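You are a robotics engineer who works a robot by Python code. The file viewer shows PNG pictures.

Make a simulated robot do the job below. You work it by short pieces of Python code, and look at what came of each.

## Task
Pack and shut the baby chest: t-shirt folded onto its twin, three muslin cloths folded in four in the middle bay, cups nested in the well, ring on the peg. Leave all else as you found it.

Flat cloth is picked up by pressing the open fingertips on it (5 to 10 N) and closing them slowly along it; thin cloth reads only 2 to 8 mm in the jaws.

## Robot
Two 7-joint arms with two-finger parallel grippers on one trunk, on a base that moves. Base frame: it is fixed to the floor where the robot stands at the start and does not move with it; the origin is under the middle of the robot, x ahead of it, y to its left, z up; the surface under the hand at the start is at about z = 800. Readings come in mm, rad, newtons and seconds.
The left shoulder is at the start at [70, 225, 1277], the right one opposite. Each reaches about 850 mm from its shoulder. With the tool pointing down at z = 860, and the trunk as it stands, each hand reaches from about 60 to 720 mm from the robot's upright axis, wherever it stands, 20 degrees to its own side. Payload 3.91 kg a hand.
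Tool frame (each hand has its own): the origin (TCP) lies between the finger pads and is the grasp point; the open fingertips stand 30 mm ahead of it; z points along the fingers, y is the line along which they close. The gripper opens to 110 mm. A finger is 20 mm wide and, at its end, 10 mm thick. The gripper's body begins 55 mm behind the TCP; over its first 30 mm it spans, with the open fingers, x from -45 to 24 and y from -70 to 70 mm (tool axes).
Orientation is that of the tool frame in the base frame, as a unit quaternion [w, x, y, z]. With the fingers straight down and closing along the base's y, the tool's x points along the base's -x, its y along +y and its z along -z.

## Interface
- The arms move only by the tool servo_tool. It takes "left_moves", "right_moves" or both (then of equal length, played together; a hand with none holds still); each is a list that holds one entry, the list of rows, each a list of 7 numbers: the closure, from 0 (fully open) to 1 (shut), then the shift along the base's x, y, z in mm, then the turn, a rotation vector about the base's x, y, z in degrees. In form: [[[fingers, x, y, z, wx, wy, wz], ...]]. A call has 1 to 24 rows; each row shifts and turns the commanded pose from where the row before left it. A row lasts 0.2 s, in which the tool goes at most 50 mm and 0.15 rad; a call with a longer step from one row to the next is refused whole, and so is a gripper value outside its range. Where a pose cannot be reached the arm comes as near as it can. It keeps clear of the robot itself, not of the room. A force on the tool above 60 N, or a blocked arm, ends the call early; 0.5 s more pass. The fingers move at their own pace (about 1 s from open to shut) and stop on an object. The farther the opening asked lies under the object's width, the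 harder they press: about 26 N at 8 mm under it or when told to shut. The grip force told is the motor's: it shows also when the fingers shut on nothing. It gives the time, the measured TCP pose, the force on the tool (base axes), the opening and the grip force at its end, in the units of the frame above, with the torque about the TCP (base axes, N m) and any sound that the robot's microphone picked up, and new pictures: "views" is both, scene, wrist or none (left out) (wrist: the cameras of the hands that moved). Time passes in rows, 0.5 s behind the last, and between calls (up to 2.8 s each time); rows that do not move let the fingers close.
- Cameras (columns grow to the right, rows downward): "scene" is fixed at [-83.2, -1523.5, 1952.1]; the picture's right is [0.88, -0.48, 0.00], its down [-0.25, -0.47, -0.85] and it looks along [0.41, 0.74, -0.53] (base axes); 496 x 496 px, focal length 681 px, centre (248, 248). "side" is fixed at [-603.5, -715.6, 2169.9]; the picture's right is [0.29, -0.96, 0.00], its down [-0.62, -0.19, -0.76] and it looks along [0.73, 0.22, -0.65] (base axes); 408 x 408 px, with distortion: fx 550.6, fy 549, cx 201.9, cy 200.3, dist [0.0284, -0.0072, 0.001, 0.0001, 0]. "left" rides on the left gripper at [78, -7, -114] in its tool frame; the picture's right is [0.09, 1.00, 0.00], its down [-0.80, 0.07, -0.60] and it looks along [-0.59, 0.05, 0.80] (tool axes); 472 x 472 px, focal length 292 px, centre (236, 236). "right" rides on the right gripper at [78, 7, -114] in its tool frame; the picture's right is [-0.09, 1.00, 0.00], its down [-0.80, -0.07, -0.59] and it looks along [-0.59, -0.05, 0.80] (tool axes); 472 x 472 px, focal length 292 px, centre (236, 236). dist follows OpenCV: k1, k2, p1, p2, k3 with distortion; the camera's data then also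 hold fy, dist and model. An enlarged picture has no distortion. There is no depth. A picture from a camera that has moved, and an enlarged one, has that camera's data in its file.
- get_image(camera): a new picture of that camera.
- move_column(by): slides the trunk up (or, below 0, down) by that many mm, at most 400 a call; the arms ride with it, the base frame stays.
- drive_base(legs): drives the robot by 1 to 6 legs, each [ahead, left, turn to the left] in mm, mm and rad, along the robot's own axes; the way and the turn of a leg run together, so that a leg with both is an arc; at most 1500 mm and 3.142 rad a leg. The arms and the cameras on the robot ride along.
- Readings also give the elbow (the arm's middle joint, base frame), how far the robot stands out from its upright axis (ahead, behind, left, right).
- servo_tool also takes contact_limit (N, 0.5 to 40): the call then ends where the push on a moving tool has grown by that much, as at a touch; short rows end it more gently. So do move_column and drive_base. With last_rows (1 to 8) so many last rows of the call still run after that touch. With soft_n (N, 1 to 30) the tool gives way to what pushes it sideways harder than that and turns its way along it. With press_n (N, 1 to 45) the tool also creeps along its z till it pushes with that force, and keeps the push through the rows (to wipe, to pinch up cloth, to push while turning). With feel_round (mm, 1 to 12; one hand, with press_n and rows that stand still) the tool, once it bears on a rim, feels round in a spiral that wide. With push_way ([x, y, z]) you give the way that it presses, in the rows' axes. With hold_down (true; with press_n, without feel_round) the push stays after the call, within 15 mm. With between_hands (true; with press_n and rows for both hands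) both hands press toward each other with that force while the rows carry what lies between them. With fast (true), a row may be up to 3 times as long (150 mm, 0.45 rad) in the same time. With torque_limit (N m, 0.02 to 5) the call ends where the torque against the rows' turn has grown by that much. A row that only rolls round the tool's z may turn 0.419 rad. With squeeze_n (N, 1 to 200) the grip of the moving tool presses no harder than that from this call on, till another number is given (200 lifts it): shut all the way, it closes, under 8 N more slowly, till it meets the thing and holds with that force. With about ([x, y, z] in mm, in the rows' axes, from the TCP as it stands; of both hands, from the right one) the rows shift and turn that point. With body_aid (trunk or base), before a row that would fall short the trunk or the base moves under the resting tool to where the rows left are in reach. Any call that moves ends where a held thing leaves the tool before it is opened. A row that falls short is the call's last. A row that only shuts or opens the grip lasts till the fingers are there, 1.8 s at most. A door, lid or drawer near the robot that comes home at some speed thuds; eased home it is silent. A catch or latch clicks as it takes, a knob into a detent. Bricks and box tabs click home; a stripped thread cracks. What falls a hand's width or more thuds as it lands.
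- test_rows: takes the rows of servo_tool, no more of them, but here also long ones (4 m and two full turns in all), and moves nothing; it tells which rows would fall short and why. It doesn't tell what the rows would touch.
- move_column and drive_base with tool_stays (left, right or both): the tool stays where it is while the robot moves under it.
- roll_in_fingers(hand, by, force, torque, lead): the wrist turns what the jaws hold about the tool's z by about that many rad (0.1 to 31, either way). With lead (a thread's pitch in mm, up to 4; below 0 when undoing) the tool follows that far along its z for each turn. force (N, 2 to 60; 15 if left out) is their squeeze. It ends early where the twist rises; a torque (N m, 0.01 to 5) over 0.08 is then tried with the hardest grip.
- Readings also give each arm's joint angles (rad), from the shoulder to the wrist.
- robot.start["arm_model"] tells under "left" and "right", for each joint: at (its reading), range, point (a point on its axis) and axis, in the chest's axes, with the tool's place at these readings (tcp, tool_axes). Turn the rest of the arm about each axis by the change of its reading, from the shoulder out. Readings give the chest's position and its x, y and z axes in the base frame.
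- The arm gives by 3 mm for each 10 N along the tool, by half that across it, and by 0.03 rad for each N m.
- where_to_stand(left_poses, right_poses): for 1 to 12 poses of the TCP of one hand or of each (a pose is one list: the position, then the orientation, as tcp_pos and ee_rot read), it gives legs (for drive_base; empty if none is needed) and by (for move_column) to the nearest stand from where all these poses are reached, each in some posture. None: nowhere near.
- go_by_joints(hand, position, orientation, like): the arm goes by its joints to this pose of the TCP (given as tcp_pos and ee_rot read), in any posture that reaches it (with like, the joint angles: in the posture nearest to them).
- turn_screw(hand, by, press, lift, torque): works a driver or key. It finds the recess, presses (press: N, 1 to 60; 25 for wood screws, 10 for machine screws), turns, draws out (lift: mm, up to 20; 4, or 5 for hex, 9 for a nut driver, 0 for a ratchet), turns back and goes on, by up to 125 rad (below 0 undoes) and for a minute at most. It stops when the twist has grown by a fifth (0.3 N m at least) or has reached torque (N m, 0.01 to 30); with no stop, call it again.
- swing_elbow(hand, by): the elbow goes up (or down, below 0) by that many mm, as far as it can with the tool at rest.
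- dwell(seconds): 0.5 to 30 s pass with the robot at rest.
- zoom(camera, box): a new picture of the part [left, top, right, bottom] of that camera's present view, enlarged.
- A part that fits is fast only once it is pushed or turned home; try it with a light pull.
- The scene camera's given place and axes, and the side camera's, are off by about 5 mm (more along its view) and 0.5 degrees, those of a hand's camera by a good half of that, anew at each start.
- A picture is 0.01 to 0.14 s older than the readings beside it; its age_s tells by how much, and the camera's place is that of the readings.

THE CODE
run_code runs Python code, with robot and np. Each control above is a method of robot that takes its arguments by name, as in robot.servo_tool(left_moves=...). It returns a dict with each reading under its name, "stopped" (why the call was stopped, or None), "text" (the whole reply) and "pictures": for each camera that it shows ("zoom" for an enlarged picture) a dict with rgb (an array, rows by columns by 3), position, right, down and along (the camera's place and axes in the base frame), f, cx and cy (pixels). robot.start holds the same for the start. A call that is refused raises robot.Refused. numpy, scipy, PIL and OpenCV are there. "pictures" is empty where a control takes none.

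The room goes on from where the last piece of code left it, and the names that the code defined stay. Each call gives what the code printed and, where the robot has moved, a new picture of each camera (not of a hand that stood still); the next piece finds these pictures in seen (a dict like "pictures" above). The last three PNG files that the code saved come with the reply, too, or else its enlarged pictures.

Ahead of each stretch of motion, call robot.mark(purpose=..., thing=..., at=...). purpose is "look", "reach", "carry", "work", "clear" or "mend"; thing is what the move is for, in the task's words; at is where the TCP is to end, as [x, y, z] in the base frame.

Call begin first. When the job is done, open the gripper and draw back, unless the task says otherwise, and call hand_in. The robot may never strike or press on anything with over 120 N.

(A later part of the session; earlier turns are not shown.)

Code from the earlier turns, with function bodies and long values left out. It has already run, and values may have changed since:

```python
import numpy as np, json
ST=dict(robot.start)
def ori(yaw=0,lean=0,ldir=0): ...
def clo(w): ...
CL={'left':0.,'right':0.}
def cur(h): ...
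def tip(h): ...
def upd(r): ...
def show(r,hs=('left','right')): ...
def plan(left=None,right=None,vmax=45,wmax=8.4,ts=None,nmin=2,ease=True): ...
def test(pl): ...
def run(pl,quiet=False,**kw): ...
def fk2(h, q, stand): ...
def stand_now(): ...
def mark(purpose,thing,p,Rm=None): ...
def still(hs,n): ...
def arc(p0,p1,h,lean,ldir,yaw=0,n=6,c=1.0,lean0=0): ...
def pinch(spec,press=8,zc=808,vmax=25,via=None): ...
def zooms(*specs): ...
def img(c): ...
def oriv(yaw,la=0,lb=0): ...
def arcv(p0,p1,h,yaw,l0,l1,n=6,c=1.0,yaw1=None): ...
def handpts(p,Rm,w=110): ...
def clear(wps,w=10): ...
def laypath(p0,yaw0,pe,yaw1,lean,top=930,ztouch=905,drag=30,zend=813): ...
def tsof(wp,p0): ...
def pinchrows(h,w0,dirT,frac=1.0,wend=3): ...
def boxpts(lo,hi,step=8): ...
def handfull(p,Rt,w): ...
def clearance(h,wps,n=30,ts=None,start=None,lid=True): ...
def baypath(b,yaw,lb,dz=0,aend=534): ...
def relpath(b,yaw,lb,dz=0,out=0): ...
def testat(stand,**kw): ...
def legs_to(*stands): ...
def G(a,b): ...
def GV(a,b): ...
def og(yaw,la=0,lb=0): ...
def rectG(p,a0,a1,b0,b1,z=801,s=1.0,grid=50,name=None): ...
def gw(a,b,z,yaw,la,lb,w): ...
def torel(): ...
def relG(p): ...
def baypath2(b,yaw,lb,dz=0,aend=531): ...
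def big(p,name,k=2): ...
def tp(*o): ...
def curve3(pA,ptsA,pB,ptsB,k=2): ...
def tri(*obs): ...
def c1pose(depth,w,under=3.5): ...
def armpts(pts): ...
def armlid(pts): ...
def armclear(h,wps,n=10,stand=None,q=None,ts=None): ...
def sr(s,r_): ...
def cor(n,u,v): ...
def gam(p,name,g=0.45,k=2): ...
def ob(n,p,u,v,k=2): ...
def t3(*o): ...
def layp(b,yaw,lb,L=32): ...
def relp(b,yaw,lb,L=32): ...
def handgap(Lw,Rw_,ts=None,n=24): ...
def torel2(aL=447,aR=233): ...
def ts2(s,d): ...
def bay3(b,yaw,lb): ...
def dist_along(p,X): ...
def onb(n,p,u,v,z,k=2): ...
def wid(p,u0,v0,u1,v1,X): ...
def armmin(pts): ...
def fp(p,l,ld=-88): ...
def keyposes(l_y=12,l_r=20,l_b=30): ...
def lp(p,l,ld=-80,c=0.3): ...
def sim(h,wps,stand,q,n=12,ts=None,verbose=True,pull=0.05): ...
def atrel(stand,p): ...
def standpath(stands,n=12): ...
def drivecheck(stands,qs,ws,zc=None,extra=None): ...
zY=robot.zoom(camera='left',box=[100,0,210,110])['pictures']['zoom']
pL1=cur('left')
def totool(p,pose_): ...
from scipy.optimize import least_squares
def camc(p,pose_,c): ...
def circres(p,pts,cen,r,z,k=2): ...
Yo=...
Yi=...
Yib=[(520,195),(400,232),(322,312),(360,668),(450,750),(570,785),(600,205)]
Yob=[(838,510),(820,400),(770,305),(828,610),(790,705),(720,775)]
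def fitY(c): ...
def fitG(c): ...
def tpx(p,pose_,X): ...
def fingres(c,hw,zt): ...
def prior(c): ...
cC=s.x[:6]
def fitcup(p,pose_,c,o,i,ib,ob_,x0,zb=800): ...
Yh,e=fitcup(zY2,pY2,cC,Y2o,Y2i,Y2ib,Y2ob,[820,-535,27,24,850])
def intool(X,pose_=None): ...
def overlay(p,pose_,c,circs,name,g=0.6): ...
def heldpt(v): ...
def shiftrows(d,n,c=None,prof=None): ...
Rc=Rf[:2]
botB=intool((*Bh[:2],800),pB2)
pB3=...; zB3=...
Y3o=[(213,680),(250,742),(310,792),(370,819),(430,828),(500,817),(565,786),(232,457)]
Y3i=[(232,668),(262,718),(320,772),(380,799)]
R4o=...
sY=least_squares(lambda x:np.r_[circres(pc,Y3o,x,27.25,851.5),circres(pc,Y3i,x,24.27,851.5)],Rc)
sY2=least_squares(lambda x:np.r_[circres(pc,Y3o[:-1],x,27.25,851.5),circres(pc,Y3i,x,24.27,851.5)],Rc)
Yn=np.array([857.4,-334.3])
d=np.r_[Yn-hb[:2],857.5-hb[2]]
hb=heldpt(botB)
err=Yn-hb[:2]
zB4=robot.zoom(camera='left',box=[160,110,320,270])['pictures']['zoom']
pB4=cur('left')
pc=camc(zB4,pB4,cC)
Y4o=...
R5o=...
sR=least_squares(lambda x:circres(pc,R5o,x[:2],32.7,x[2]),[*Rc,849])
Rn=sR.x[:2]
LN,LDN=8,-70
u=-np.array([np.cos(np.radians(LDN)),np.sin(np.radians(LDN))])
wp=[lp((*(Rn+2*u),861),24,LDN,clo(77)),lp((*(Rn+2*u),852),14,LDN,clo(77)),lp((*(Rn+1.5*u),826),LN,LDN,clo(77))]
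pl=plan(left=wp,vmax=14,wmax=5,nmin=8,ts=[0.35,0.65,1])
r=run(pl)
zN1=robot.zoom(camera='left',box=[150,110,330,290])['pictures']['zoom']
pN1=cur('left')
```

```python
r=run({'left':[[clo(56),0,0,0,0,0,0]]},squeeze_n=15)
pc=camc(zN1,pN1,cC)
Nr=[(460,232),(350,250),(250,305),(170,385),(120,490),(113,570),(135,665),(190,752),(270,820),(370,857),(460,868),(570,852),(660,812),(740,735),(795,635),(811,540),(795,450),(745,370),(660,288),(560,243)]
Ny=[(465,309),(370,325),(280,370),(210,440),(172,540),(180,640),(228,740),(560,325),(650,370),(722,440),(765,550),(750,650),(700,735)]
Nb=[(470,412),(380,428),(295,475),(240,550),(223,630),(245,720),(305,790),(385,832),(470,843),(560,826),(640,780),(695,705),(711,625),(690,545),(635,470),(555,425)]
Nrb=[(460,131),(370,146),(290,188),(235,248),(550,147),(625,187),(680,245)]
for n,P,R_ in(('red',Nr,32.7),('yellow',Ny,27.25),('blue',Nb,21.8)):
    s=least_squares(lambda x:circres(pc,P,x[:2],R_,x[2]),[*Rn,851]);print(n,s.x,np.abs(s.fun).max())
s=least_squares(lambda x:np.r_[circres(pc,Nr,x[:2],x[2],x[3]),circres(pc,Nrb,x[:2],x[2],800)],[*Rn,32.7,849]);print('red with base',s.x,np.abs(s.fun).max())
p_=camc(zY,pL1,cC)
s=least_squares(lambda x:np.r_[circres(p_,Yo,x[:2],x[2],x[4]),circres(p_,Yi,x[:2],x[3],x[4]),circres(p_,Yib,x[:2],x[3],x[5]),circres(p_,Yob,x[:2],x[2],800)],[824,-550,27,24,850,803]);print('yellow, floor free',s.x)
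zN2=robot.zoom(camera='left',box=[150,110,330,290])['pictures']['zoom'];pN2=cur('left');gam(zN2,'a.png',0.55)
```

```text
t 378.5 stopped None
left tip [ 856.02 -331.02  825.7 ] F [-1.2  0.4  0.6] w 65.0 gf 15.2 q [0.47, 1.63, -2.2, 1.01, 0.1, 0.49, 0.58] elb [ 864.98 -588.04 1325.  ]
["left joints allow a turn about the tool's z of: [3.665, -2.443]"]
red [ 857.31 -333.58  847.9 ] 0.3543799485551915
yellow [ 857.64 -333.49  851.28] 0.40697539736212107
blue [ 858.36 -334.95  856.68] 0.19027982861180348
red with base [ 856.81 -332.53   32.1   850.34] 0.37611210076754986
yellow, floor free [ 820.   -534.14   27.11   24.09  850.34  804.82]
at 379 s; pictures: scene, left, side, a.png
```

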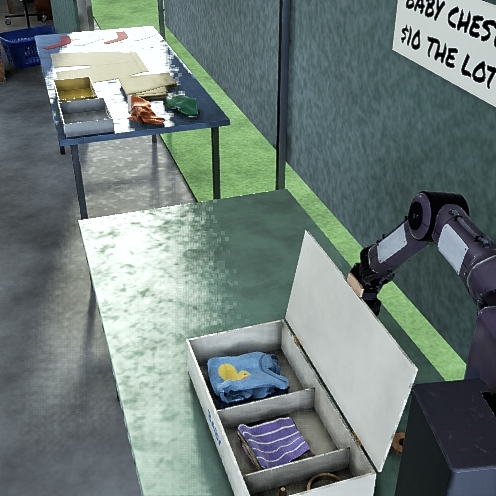

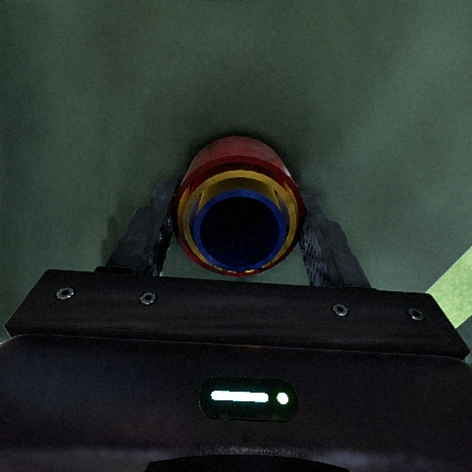

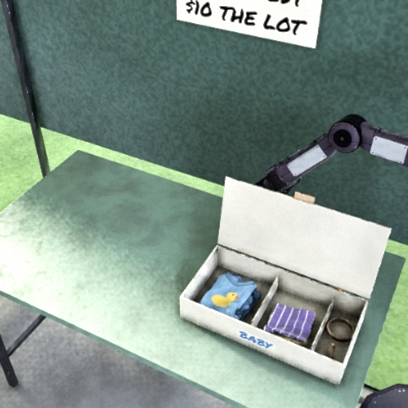

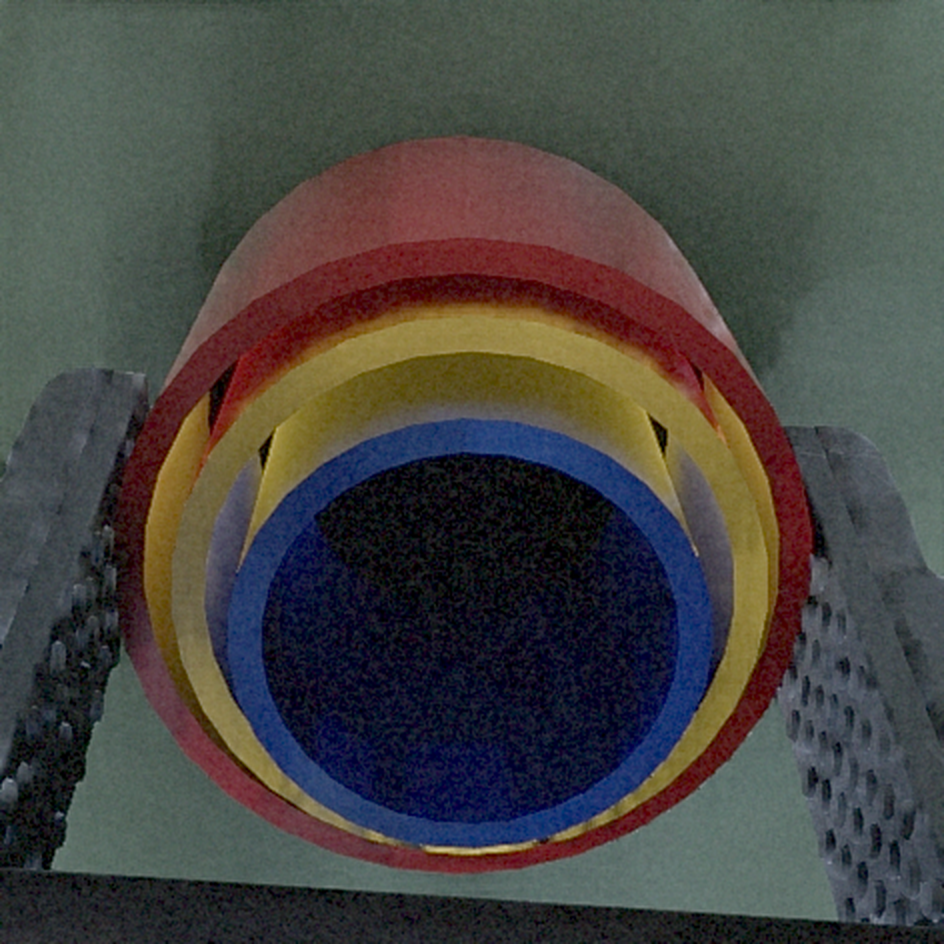

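```python
pc=camc(zN2,pN2,cC)
Nr2=[(462,238),(352,256),(252,311),(172,391),(122,496),(115,575),(137,670),(192,757),(272,825),(372,862),(462,873),(572,857),(662,817),(742,740),(797,640),(813,545),(797,455),(747,375),(662,294),(562,249)]
Nrb2=[(462,136),(372,151),(292,193),(237,253),(552,152),(627,192),(682,250)]
s=least_squares(lambda x:np.r_[circres(pc,Nr2,x[:2],x[2],x[3]),circres(pc,Nrb2,x[:2],x[2],800)],[*Rn,32.7,849]);Nh=s.x;print(Nh)
overlay(zN2,pN2,cC,[(*Nh[:2],Nh[2],Nh[3]),(*Nh[:2],Nh[2],800)],'a.png')
rimN=intool((*Nh[:2],Nh[3]),pN2);botN=intool((*Nh[:2],800),pN2);print(rimN,botN)
c=CL['left'];st=stand_now();q=np.array(ST['left_joint angles'])
w1=[lp((860,-335,865),LN,LDN,c),lp((880,-450,925),LN,-76,c),lp((903,-640,945),LN,-85,c)]
q1,_=sim('left',w1,st,q,10)
for S2 in[(610,-1330,-11.5,1328),(630,-1345,-5,1328),(600,-1345,-20,1328)]:
    print(S2,fk2('left',q1,S2)[0]);drivecheck([st,S2[:3]],{'left':q1,'right':np.array(ST['right_joint angles'])},{'left':66,'right':36})
    q2,_=sim('left',[lp((720,-915,945),LN,-90,c),lp((625,-860,945),LN,-90,c),lp((613,-730,935),LN,-90,c),lp((613,-713,834),LN,-90,c)],S2,q1,16)
    q3,_=sim('left',[lp((613,-720,925),LN,-90,c),lp((630,-860,925),4,-90,c),lp((720,-915,915),0,-90,c),lp((830,-850,900),4,-60,c),lp((830,-670,860),8,-50,c),lp((826,-656,803),8,-50,c)],S2,q2,20)
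    q4,_=sim('left',[lp((835,-680,870),8,-50,c),lp((830,-850,915),8,-70,c),lp((720,-915,925),8,-90,c),lp((590,-860,925),8,-90,c),lp((522,-714,915),8,-90,c),lp((522,-714,825),8,-90,c)],S2,q3,20)
```

```text
[ 857.15 -332.86   32.27  849.77]
[1.28 0.36 5.87] [-5.71  0.5  55.14]
 err 0 amax 975 armlid 56 handlid 54 wall 113 q [0.34, 2.29, -1.49, 2.38, -0.45, -0.2, 0.38] elb [ 804. -636. 1501.]
(610, -1330, -11.5, 1328) [ 812.63 -884.78  973.91]
{'Llid': 36, 'Lwall': 122, 'Ltarp': 165, 'Lpole': 502, 'Rlid': 495, 'Rwall': 541, 'Rtarp': 108, 'Rpole': 107, 'base': 27}
 err 17 amax 857 armlid 46 handlid 10 wall 16 q [-0.09, 1.7, -2.13, 1.6, 0.63, -0.03, 0.2] elb [ 775. -828. 1350.]
 err 0 amax 915 armlid 35 handlid 21 wall 28 q [-0.16, 1.68, -1.29, 1.28, -0.23, 0.31, 0.84] elb [ 791. -831. 1342.]
 err 0 amax 922 armlid 38 handlid 28 wall 8 q [-0.48, 1.43, -2.08, 1.38, 0.93, -0.16, 0.3] elb [ 746. -828. 1278.]
(630, -1345, -5, 1328) [ 780.93 -879.7   973.91]
{'Llid': 7, 'Lwall': 100, 'Ltarp': 168, 'Lpole': 507, 'Rlid': 494, 'Rwall': 540, 'Rtarp': 106, 'Rpole': 94, 'base': 28}
 err 10 amax 830 armlid 46 handlid 10 wall 16 q [-0.04, 1.78, -2.01, 1.61, 0.47, 0.03, 0.08] elb [ 738. -830. 1372.]
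 err 0 amax 918 armlid 30 handlid 21 wall 28 q [-0.14, 1.64, -1.09, 1.23, -0.45, 0.28, 0.65] elb [ 755. -828. 1330.]
 err 0 amax 924 armlid 41 handlid 28 wall 8 q [-0.33, 1.53, -2.09, 1.4, 0.83, -0.06, 0.2] elb [ 726. -827. 1303.]
(600, -1345, -20, 1328) [ 866.21 -934.62  973.91]
{'Llid': 80, 'Lwall': 164, 'Ltarp': 159, 'Lpole': 457, 'Rlid': 499, 'Rwall': 544, 'Rtarp': 109, 'Rpole': 110, 'base': 29}
 err 0 amax 902 armlid 23 handlid 10 wall 16 q [-0.23, 1.46, -2.33, 1.39, 0.92, -0.14, 0.48] elb [ 821. -871. 1284.]
 err 0 amax 950 armlid 28 handlid 21 wall 28 q [-0.22, 1.62, -1.59, 1.14, 0.13, 0.41, 1.11] elb [ 844. -875. 1323.]
 err 0 amax 941 armlid 31 handlid 28 wall 8 q [-0.72, 1.2, -2.02, 1.14, 1.06, -0.23, 0.51] elb [ 753. -870. 1240.]
at 379 s; pictures: a.png
```

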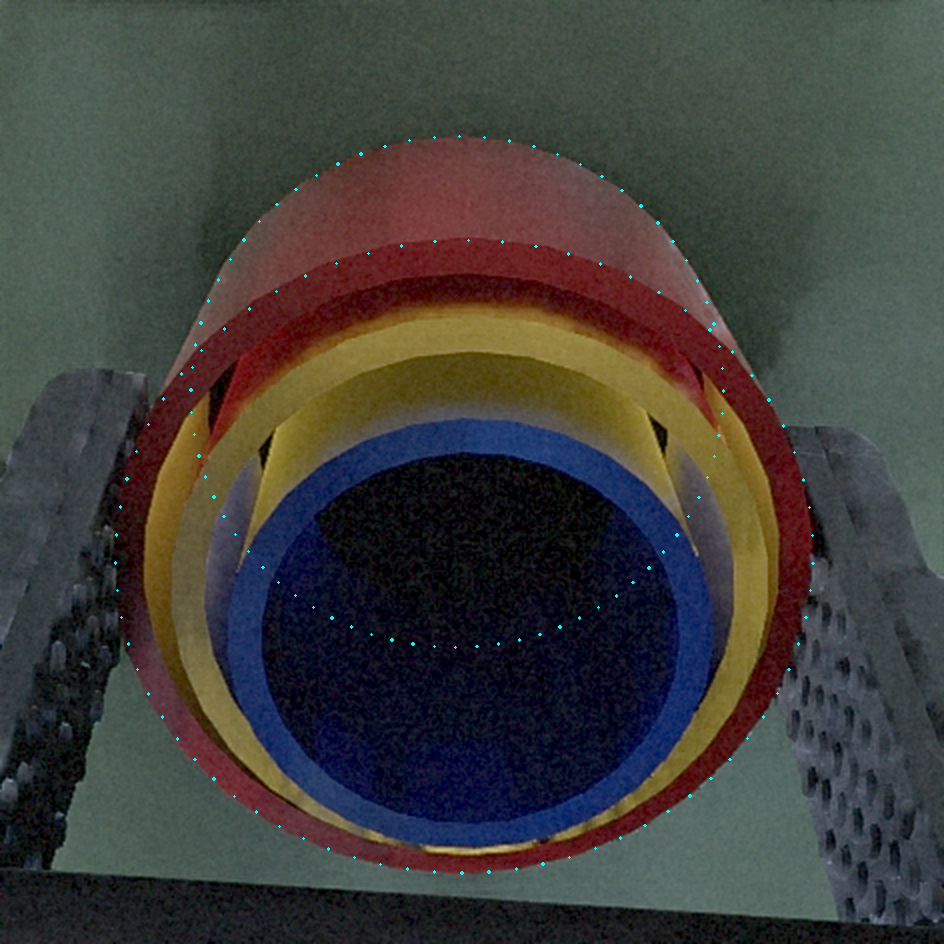

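```python
S2=(610,-1350,-14)
pl=plan(left=w1,vmax=32,nmin=8);t=test(pl)
mark('carry','nested cups, into the well',(613,-713,834),ori(-90,LN,-90))
r=run(pl)
zG2=img('left');pG2=cur('left')
qs={h:np.array(ST[h+'_joint angles']) for h in('left','right')}
o=drivecheck([stand_now(),S2],qs,{'left':66,'right':36})
if not r['stopped'] and r['left_grip_width']>60 and o.min()>20:
    r=upd(robot.drive_base(legs=legs_to(S2)));show(r);print(stand_now())
gam(zG2,'a.png',0.6)
```

```text
16 rows: every row is in reach
t 382.1 stopped None
left tip [ 902.71 -640.04  946.19] F [ 0.6  1.4 -0.1] w 65.0 gf 15.6 q [0.32, 2.3, -1.5, 2.39, -0.43, -0.2, 0.37] elb [ 808.17 -640.59 1506.  ]
["left joints allow a turn about the tool's z of: [3.491, -2.793]"]
{'Llid': 50, 'Lwall': 136, 'Ltarp': 167, 'Lpole': 475, 'Rlid': 497, 'Rwall': 542, 'Rtarp': 108, 'Rpole': 106, 'base': 29}
t 384.6 stopped None
left tip [ 830.   -909.12  946.3 ] F [ 0.8  2.  -1. ] w 65.0 gf 14.6 q [0.32, 2.3, -1.5, 2.39, -0.43, -0.2, 0.38] elb [ 735.55 -905.01 1505.  ]
right tip [  867.2  -1539.01   964.87] F [0.1 1.3 0.9] w 35.5 gf 0.0 q [1.41, 0.92, -1.72, 2.38, -1.28, -0.25, 1.41] elb [  762.67 -1851.44  1294.  ]
[]
(np.float64(611.9717042741913), np.float64(-1350.900067794706), np.float64(-13.705861159389915), 1328.8)
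at 385 s; pictures: scene, right, left, side, a.png
```

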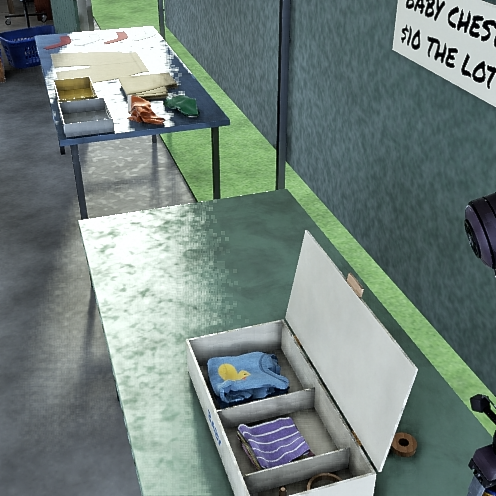

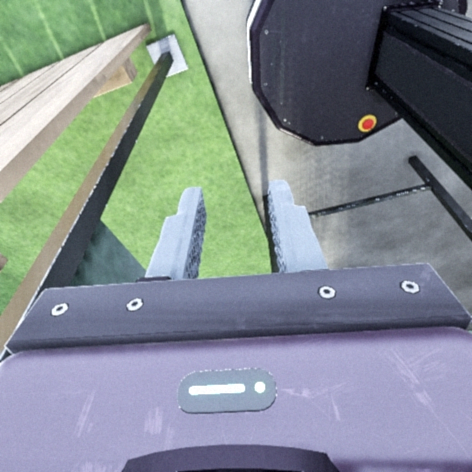

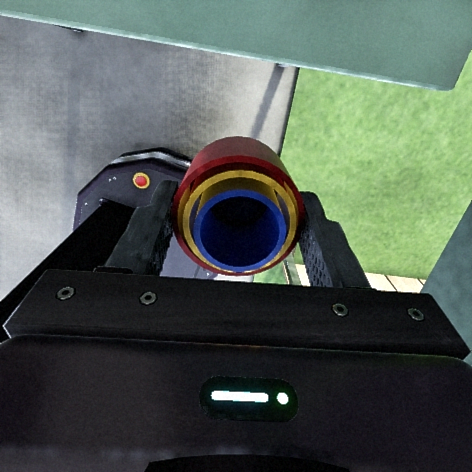

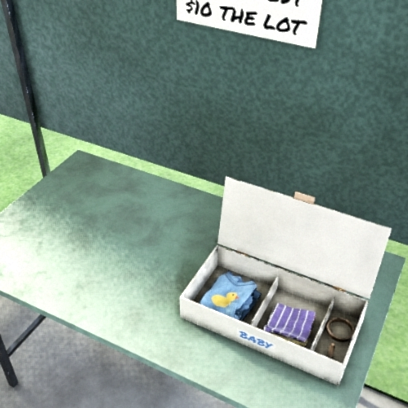

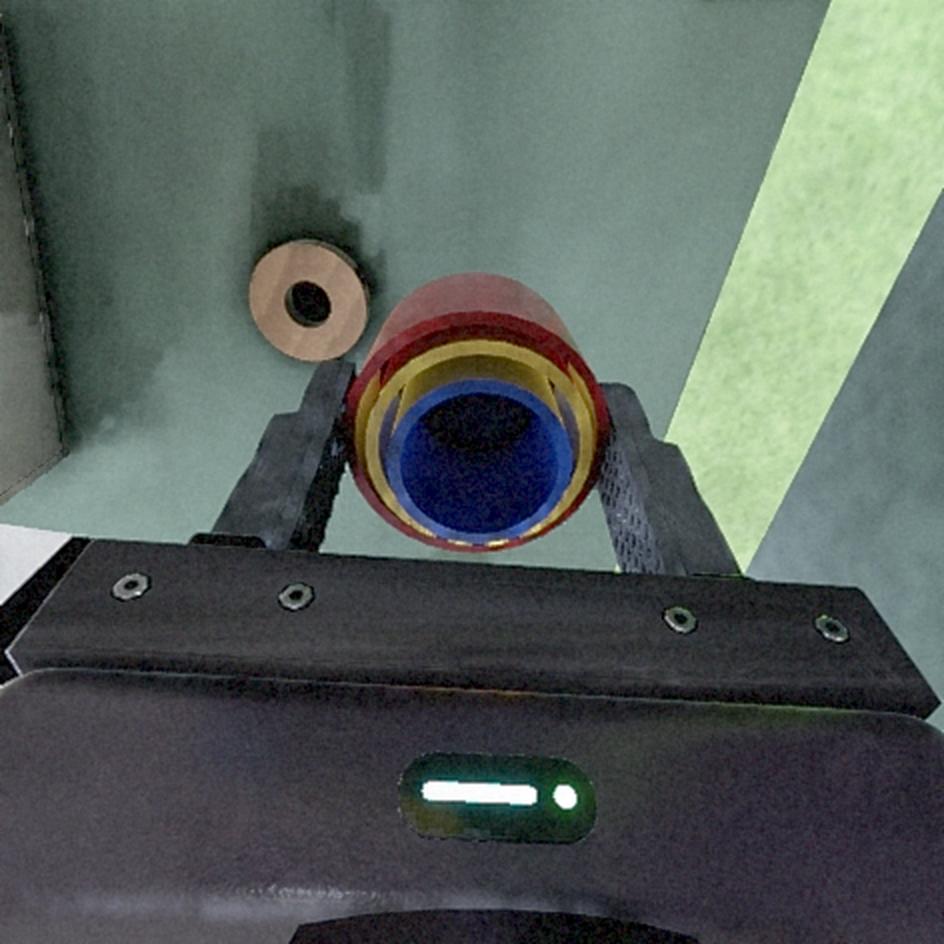

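```python
c=CL['left'];st=stand_now()
wp=[lp((725,-915,942),LN,-90,c),lp((625,-862,940),LN,-90,c),lp((612,-742,936),LN,-90,c)]
sim('left',wp,st,np.array(ST['left_joint angles']),16)
pl=plan(left=wp,vmax=28,nmin=8);t=test(pl)
if 'every row' in t['text']:
    r=run(pl)
    zW1=robot.zoom(camera='left',box=[150,50,330,230])['pictures']['zoom'];pW1=cur('left');gam(zW1,'a.png',0.55)
    zW1f=img('left')
```

```text
err 0 amax 875 armlid 68 handlid 33 wall 39 q [-0.17, 1.93, -2.23, 1.8, 0.77, 0.06, 0.13] elb [ 804. -872. 1421.]
16 rows: every row is in reach
t 388.1 stopped None
left tip [ 612.34 -740.96  935.5 ] F [-0.5  0.3 -0.8] w 65.0 gf 15.3 q [0.28, 2.12, -2.41, 1.83, 0.46, 0.15, -0.07] elb [ 743.42 -880.29 1465.  ]
["left joints allow a turn about the tool's z of: [3.142, -3.491]"]
at 388 s; pictures: scene, left, side, a.png
```

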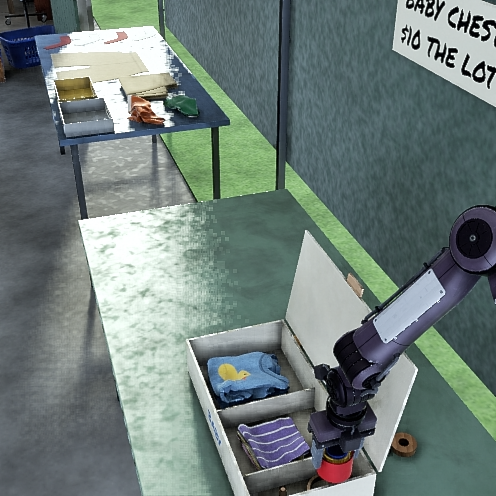

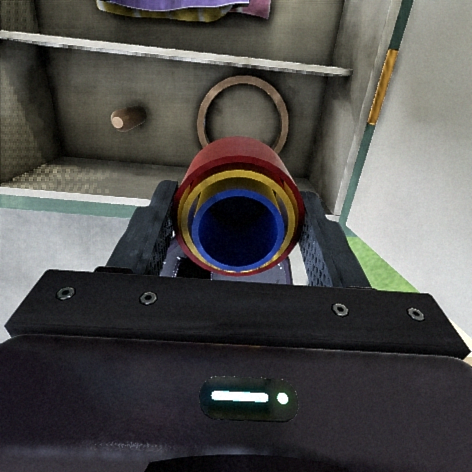

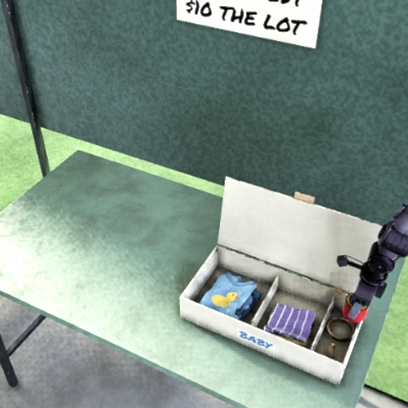

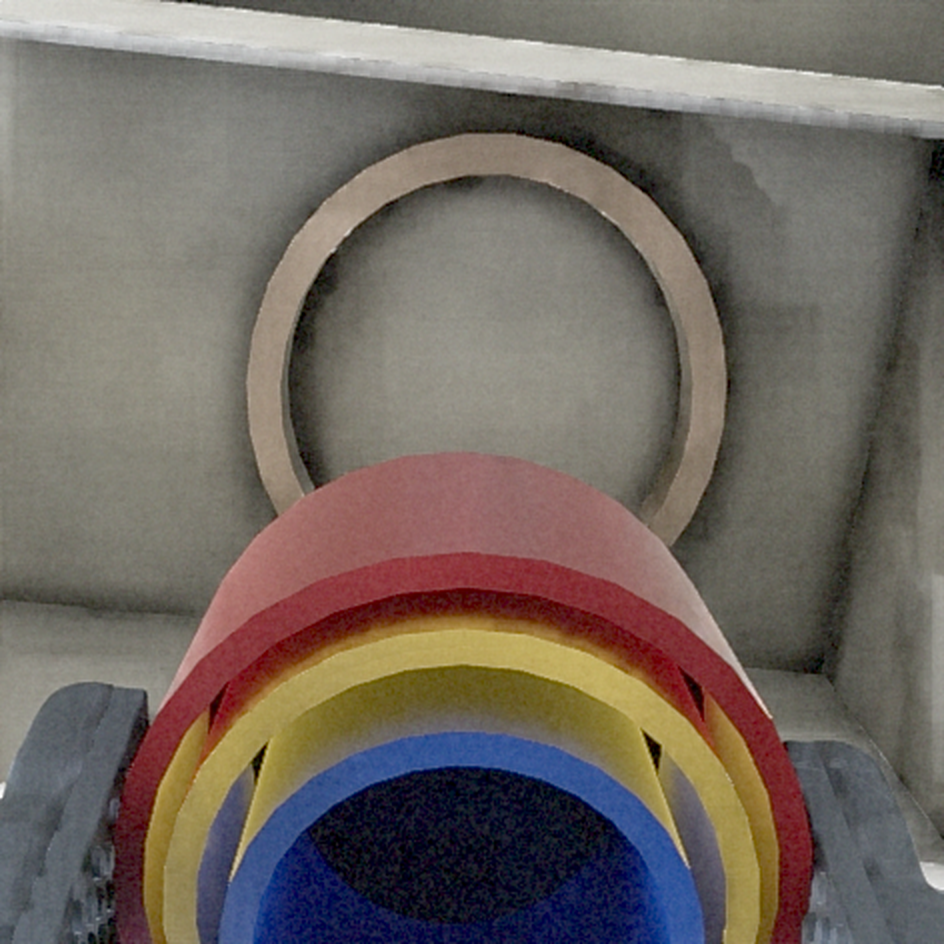

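```python
pc=camc(zW1,pW1,cC)
Wo=[(500,133),(400,152),(320,205),(268,285),(247,385),(258,470),(278,515),(580,152),(660,205),(710,290),(727,390),(712,480),(676,542)]
Wi=[(495,175),(410,194),(345,238),(300,305),(281,390),(290,460),(305,493),(570,190),(630,235),(675,305),(692,390),(680,470),(648,525)]
Wb=[(289,385),(297,445),(315,487),(680,385),(668,455),(640,510)]
s=least_squares(lambda x:np.r_[circres(pc,Wo,x[:2],x[2],x[4]),circres(pc,Wi,x[:2],x[3],x[4]),circres(pc,Wb,x[:2],x[3],808)],[613,-713,40,34,820]);Wf=s.x;print(Wf,np.abs(s.fun).max())
for z in(818,820,823): print(z,least_squares(lambda x:np.r_[circres(pc,Wo,x[:2],x[2],z),circres(pc,Wi,x[:2],x[3],z)],[613,-713,40,34]).x)
hr,hb=heldpt(rimN),heldpt(botN);print('held',hr,hb)
overlay(zW1,pW1,cC,[(*Wf[:2],Wf[2],Wf[4]),(*Wf[:2],Wf[3],Wf[4]),(*hr[:2],Nh[2],hr[2]),(*hb[:2],Nh[2],hb[2])],'a.png')
zPg=robot.zoom(camera='left',box=[95,85,165,155])['pictures']['zoom'];gam(zPg,'b.png',0.55)
zsd=robot.zoom(camera='side',box=[310,295,378,363])['pictures']['zoom'];big(zsd,'c.png')
```

```text
[ 616.48 -717.49   39.56   33.79  821.52] 0.32201734249124314
818 [ 616.63 -717.96   40.08   34.24]
820 [ 616.54 -717.69   39.78   33.99]
823 [ 616.41 -717.28   39.34   33.61]
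held [ 612.78 -743.1   959.57] [ 612.73 -743.07  909.8 ]
at 388 s; pictures: a.png, b.png, c.png
```

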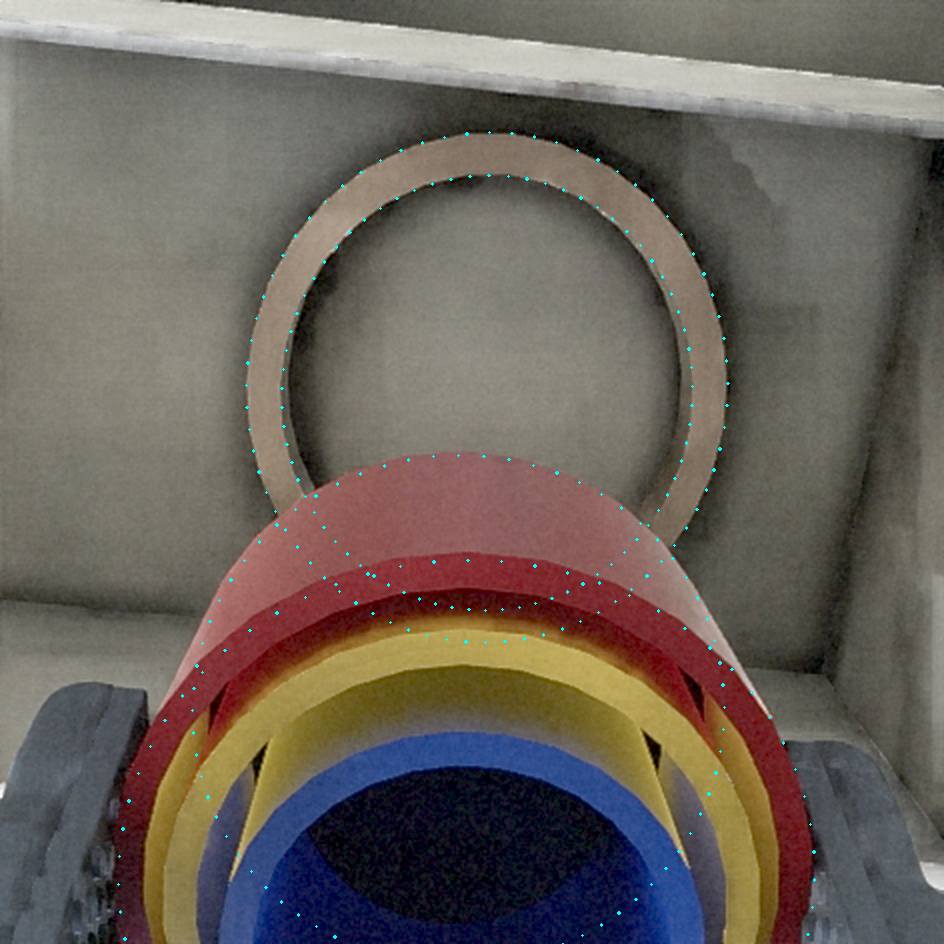

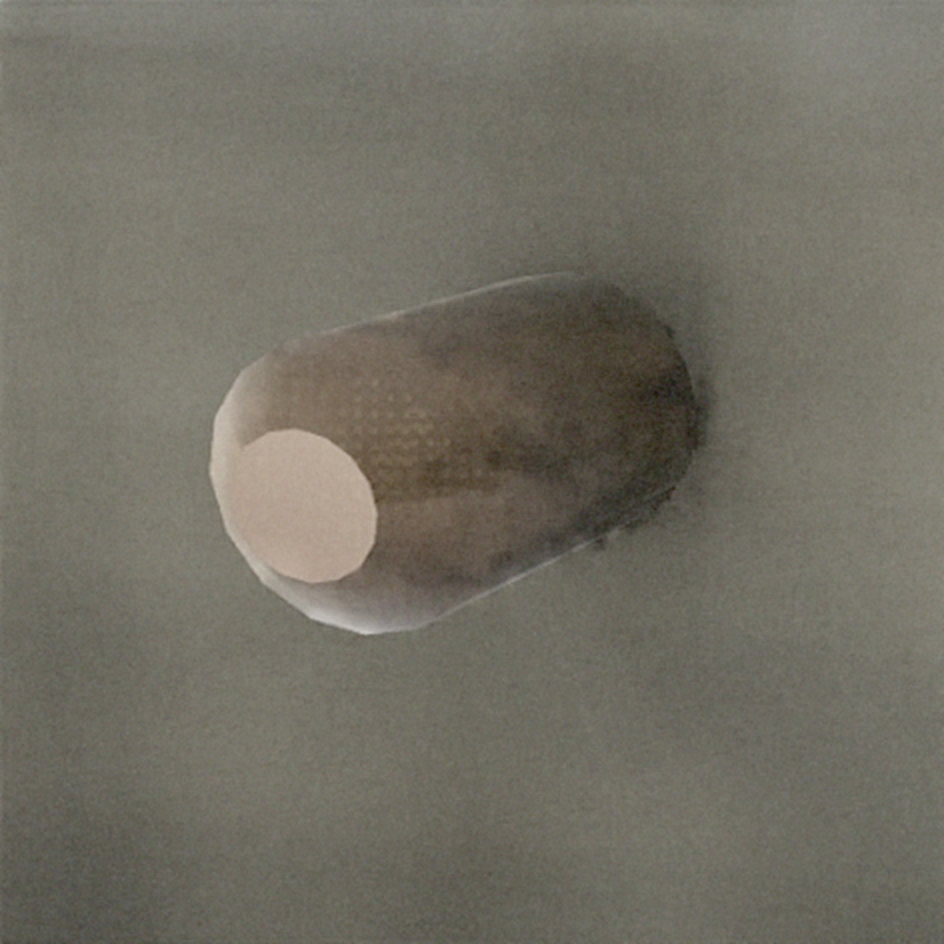

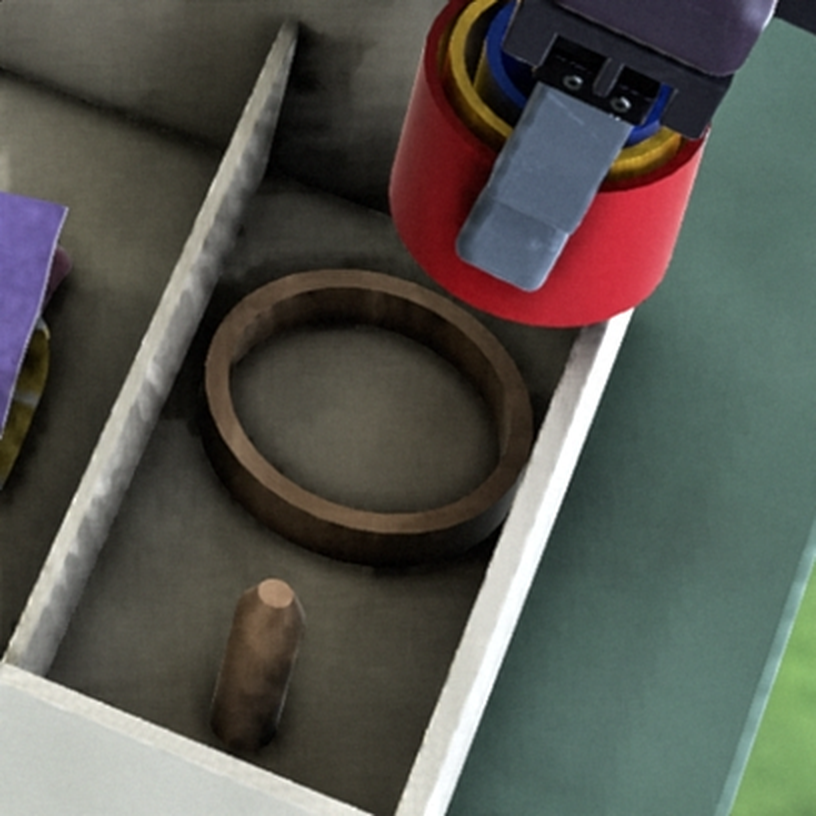

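```python
Wc=Wf[:2].copy();off=tip('left')-heldpt(botN)
wp=[lp((*(Wc+off[:2]+[-1,-3]),925),LN,-90,c),lp((*(Wc+off[:2]),895),LN,-90,c),lp((*(Wc+off[:2]),827.5+off[2]),LN,-90,c)]
sim('left',wp,st,np.array(ST['left_joint angles']),8)
pl=plan(left=wp,vmax=20,nmin=6);t=test(pl)
r=run(pl)
zW2=robot.zoom(camera='left',box=[160,105,320,265])['pictures']['zoom'];pW2=cur('left');gam(zW2,'a.png',0.55)
hr,hb=heldpt(rimN),heldpt(botN);print('held',hr,hb)
overlay(zW2,pW2,cC,[(*Wf[:2],Wf[2],Wf[4]),(*Wf[:2],Wf[3],Wf[4]),(*hb[:2],Nh[2],hb[2])],'b.png')
zsd=robot.zoom(camera='side',box=[310,295,378,363])['pictures']['zoom'];big(zsd,'c.png')
```

```text
err 0 amax 857 armlid 47 handlid 11 wall 24 q [0.11, 1.7, -2.41, 1.54, 0.69, 0.02, 0.24] elb [ 787. -854. 1352.]
7 rows: every row is in reach
t 390.1 stopped None
left tip [ 615.84 -715.64  853.1 ] F [ 1.1  2.  -0.6] w 65.0 gf 15.4 q [0.28, 1.72, -2.55, 1.54, 0.68, 0.02, 0.21] elb [ 781.18 -852.38 1357.  ]
["left joints allow a turn about the tool's z of: [3.316, -2.793]"]
held [ 616.12 -717.76  877.17] [ 616.42 -717.76  827.4 ]
at 390 s; pictures: scene, left, side, a.png, b.png, c.png
```

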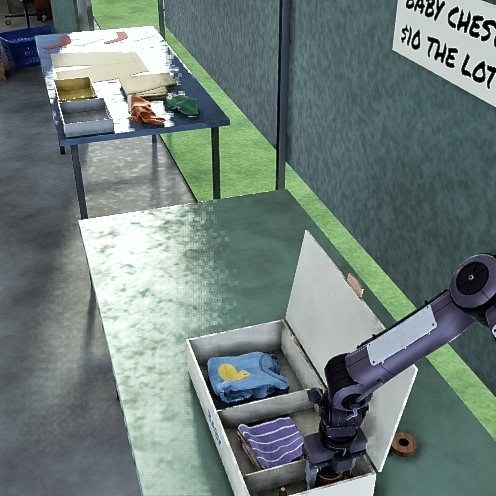

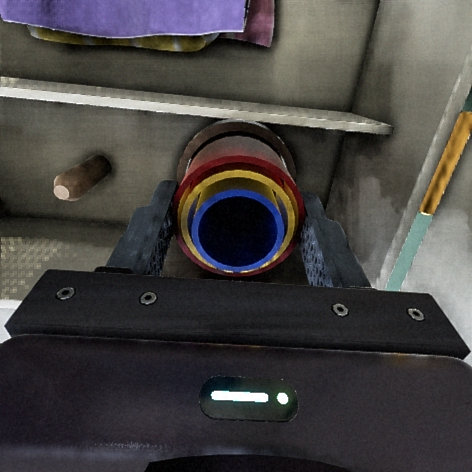

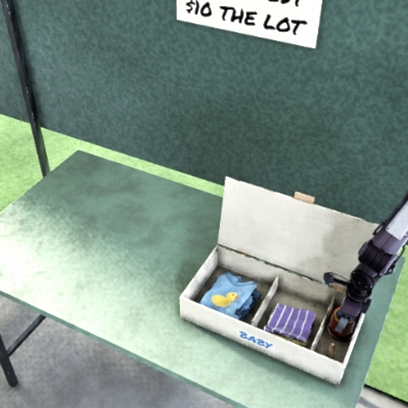

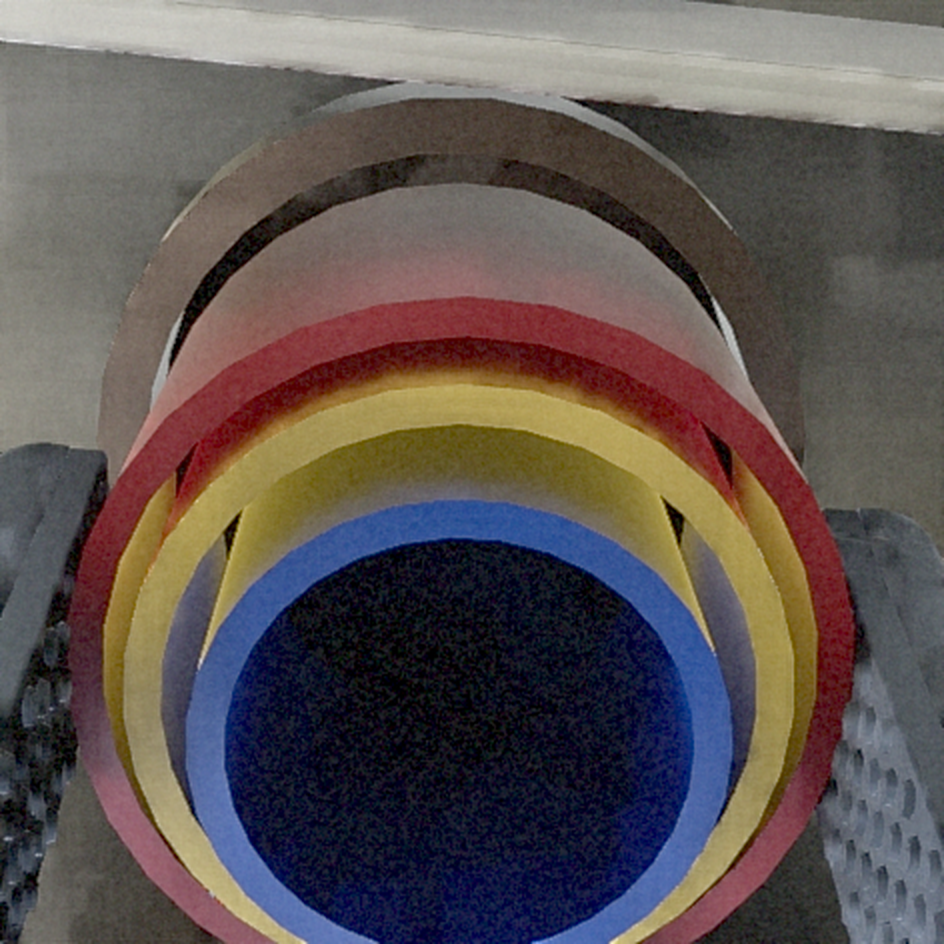

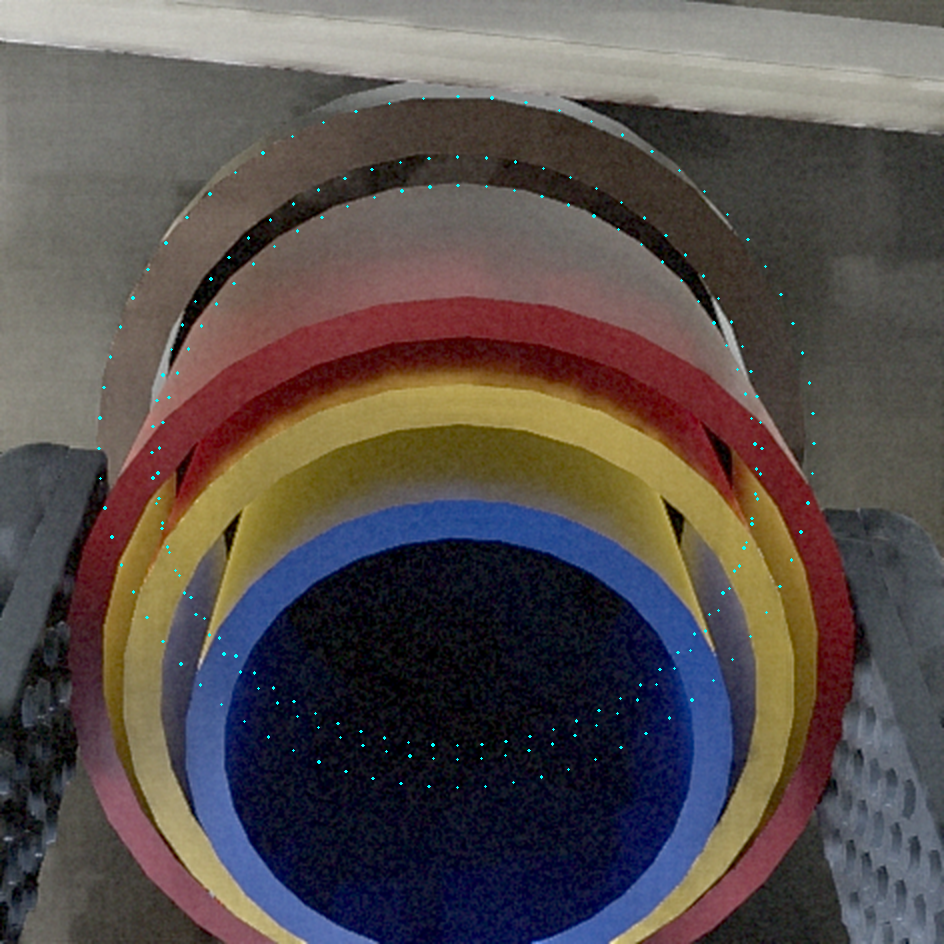

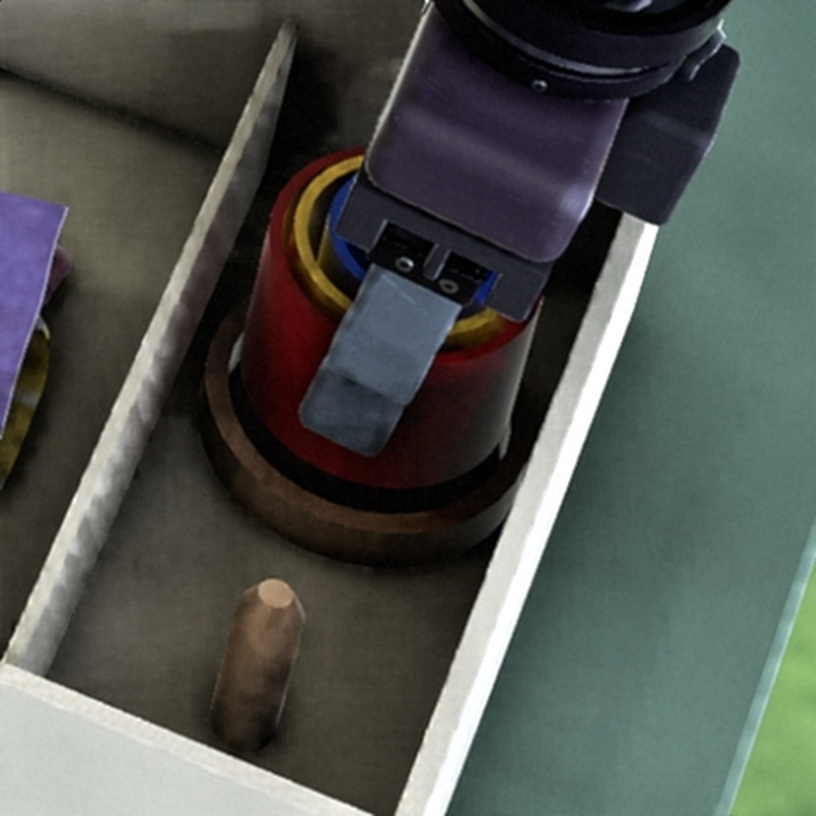

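```python
rows=shiftrows((-0.2,0.3,-4),1)+shiftrows((0,0,-12),3,prof=[1,1,1])+shiftrows((0,0,-7),4,prof=[3,2,2,2])
r=run({'left':rows},contact_limit=6);print('bottom',heldpt(botN))
zW3=robot.zoom(camera='left',box=[160,105,320,265])['pictures']['zoom'];pW3=cur('left');gam(zW3,'a.png',0.55)
zsd=robot.zoom(camera='side',box=[310,295,378,363])['pictures']['zoom'];big(zsd,'c.png')
```

```text
t 392.0 stopped None
left tip [ 615.04 -715.08  831.71] F [1.9 1.  3.5] w 65.0 gf 15.0 q [0.2, 1.6, -2.54, 1.47, 0.73, -0.04, 0.31] elb [ 790.39 -852.81 1326.  ]
["left joints allow a turn about the tool's z of: [3.316, -2.618]"]
bottom [ 615.57 -717.13  806.01]
at 392 s; pictures: scene, left, side, a.png, c.png
```

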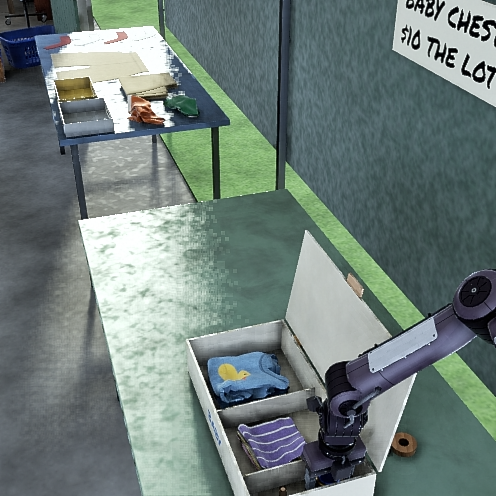

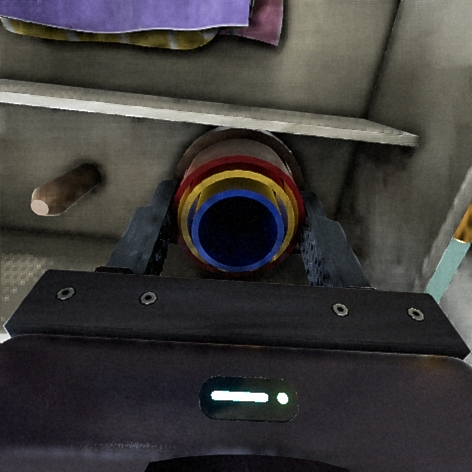

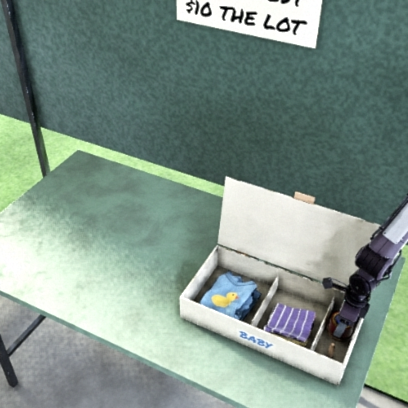

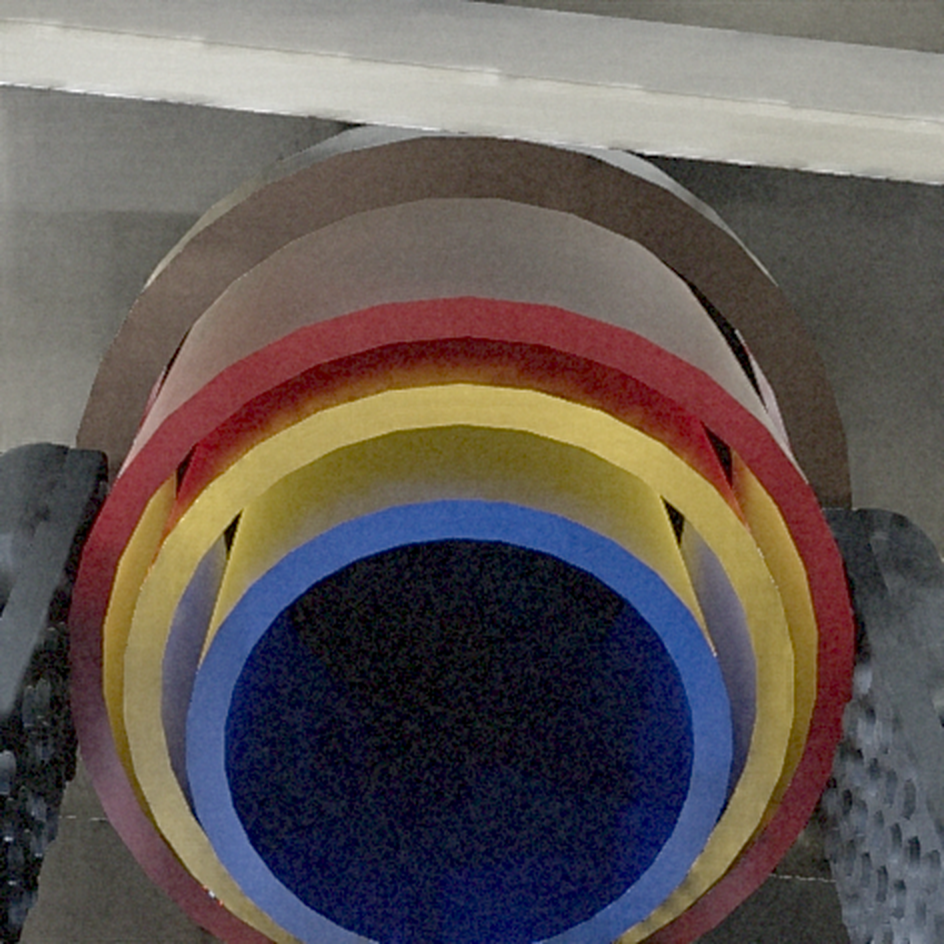

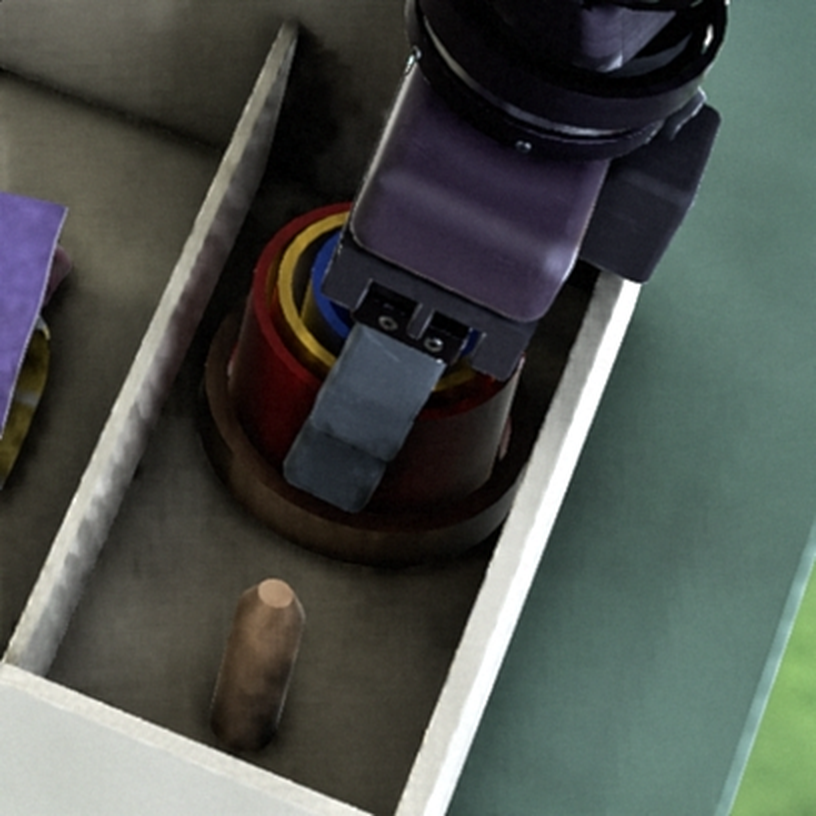

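```python
zPg3=robot.zoom(camera='left',box=[20,145,110,235])['pictures']['zoom'];gam(zPg3,'b.png',0.55)
o=clo(74);LR,LDR=8,-45
wp=[lp((615,-716,872),LN,-90,o),lp((615,-735,925),LN,-90,o),lp((630,-862,928),LN,-90,o),lp((725,-918,918),LN,-85,o),lp((838,-860,895),LR,-60,o),lp((832,-668,848),LR,LDR,o)]
st=stand_now();q1,_=sim('left',wp,st,np.array(ST['left_joint angles']),30)
sim('left',[lp((828,-659,803.5),LR,LDR,o)],st,q1,3)
pl=plan(left=wp,vmax=38,nmin=8)
for x in pl['left']: x[0]=o
t=test(pl)
if 'every row' in t['text']:
    mark('clear','nested cups',(615,-735,925),wp[1][1])
    r=run({'left':[[o,0,0,0,0,0,0]]},quiet=True);print(r['left_grip_width'])
    mark('reach','ring',(828,-659,803.5),wp[-1][1])
    r=run(pl)
    zG3=robot.zoom(camera='left',box=[170,100,310,240])['pictures']['zoom'];pG3=cur('left');gam(zG3,'a.png',0.6)
    zsd=robot.zoom(camera='side',box=[310,295,378,363])['pictures']['zoom'];big(zsd,'c.png')
```

```text
err 0 amax 932 armlid 39 handlid 13 wall 16 q [-0.1, 1.79, -1.45, 1.33, -0.16, 0.39, 0.99] elb [ 810. -862. 1379.]
 err 0 amax 918 armlid 41 handlid 27 wall 68 q [-0.11, 1.63, -1.43, 1.16, -0.17, 0.4, 0.96] elb [ 807. -857. 1332.]
23 rows: every row is in reach
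73.9
t 398.3 stopped None
left tip [ 832.13 -668.15  845.67] F [ 0.8 -0.2 -0.4] w 73.9 gf 0.0 q [-0.03, 1.79, -1.51, 1.34, -0.16, 0.38, 0.97] elb [ 807.06 -861.06 1380.  ]
["left joints allow a turn about the tool's z of: [4.363, -2.269]"]
at 398 s; pictures: scene, left, side, b.png, a.png, c.png
```

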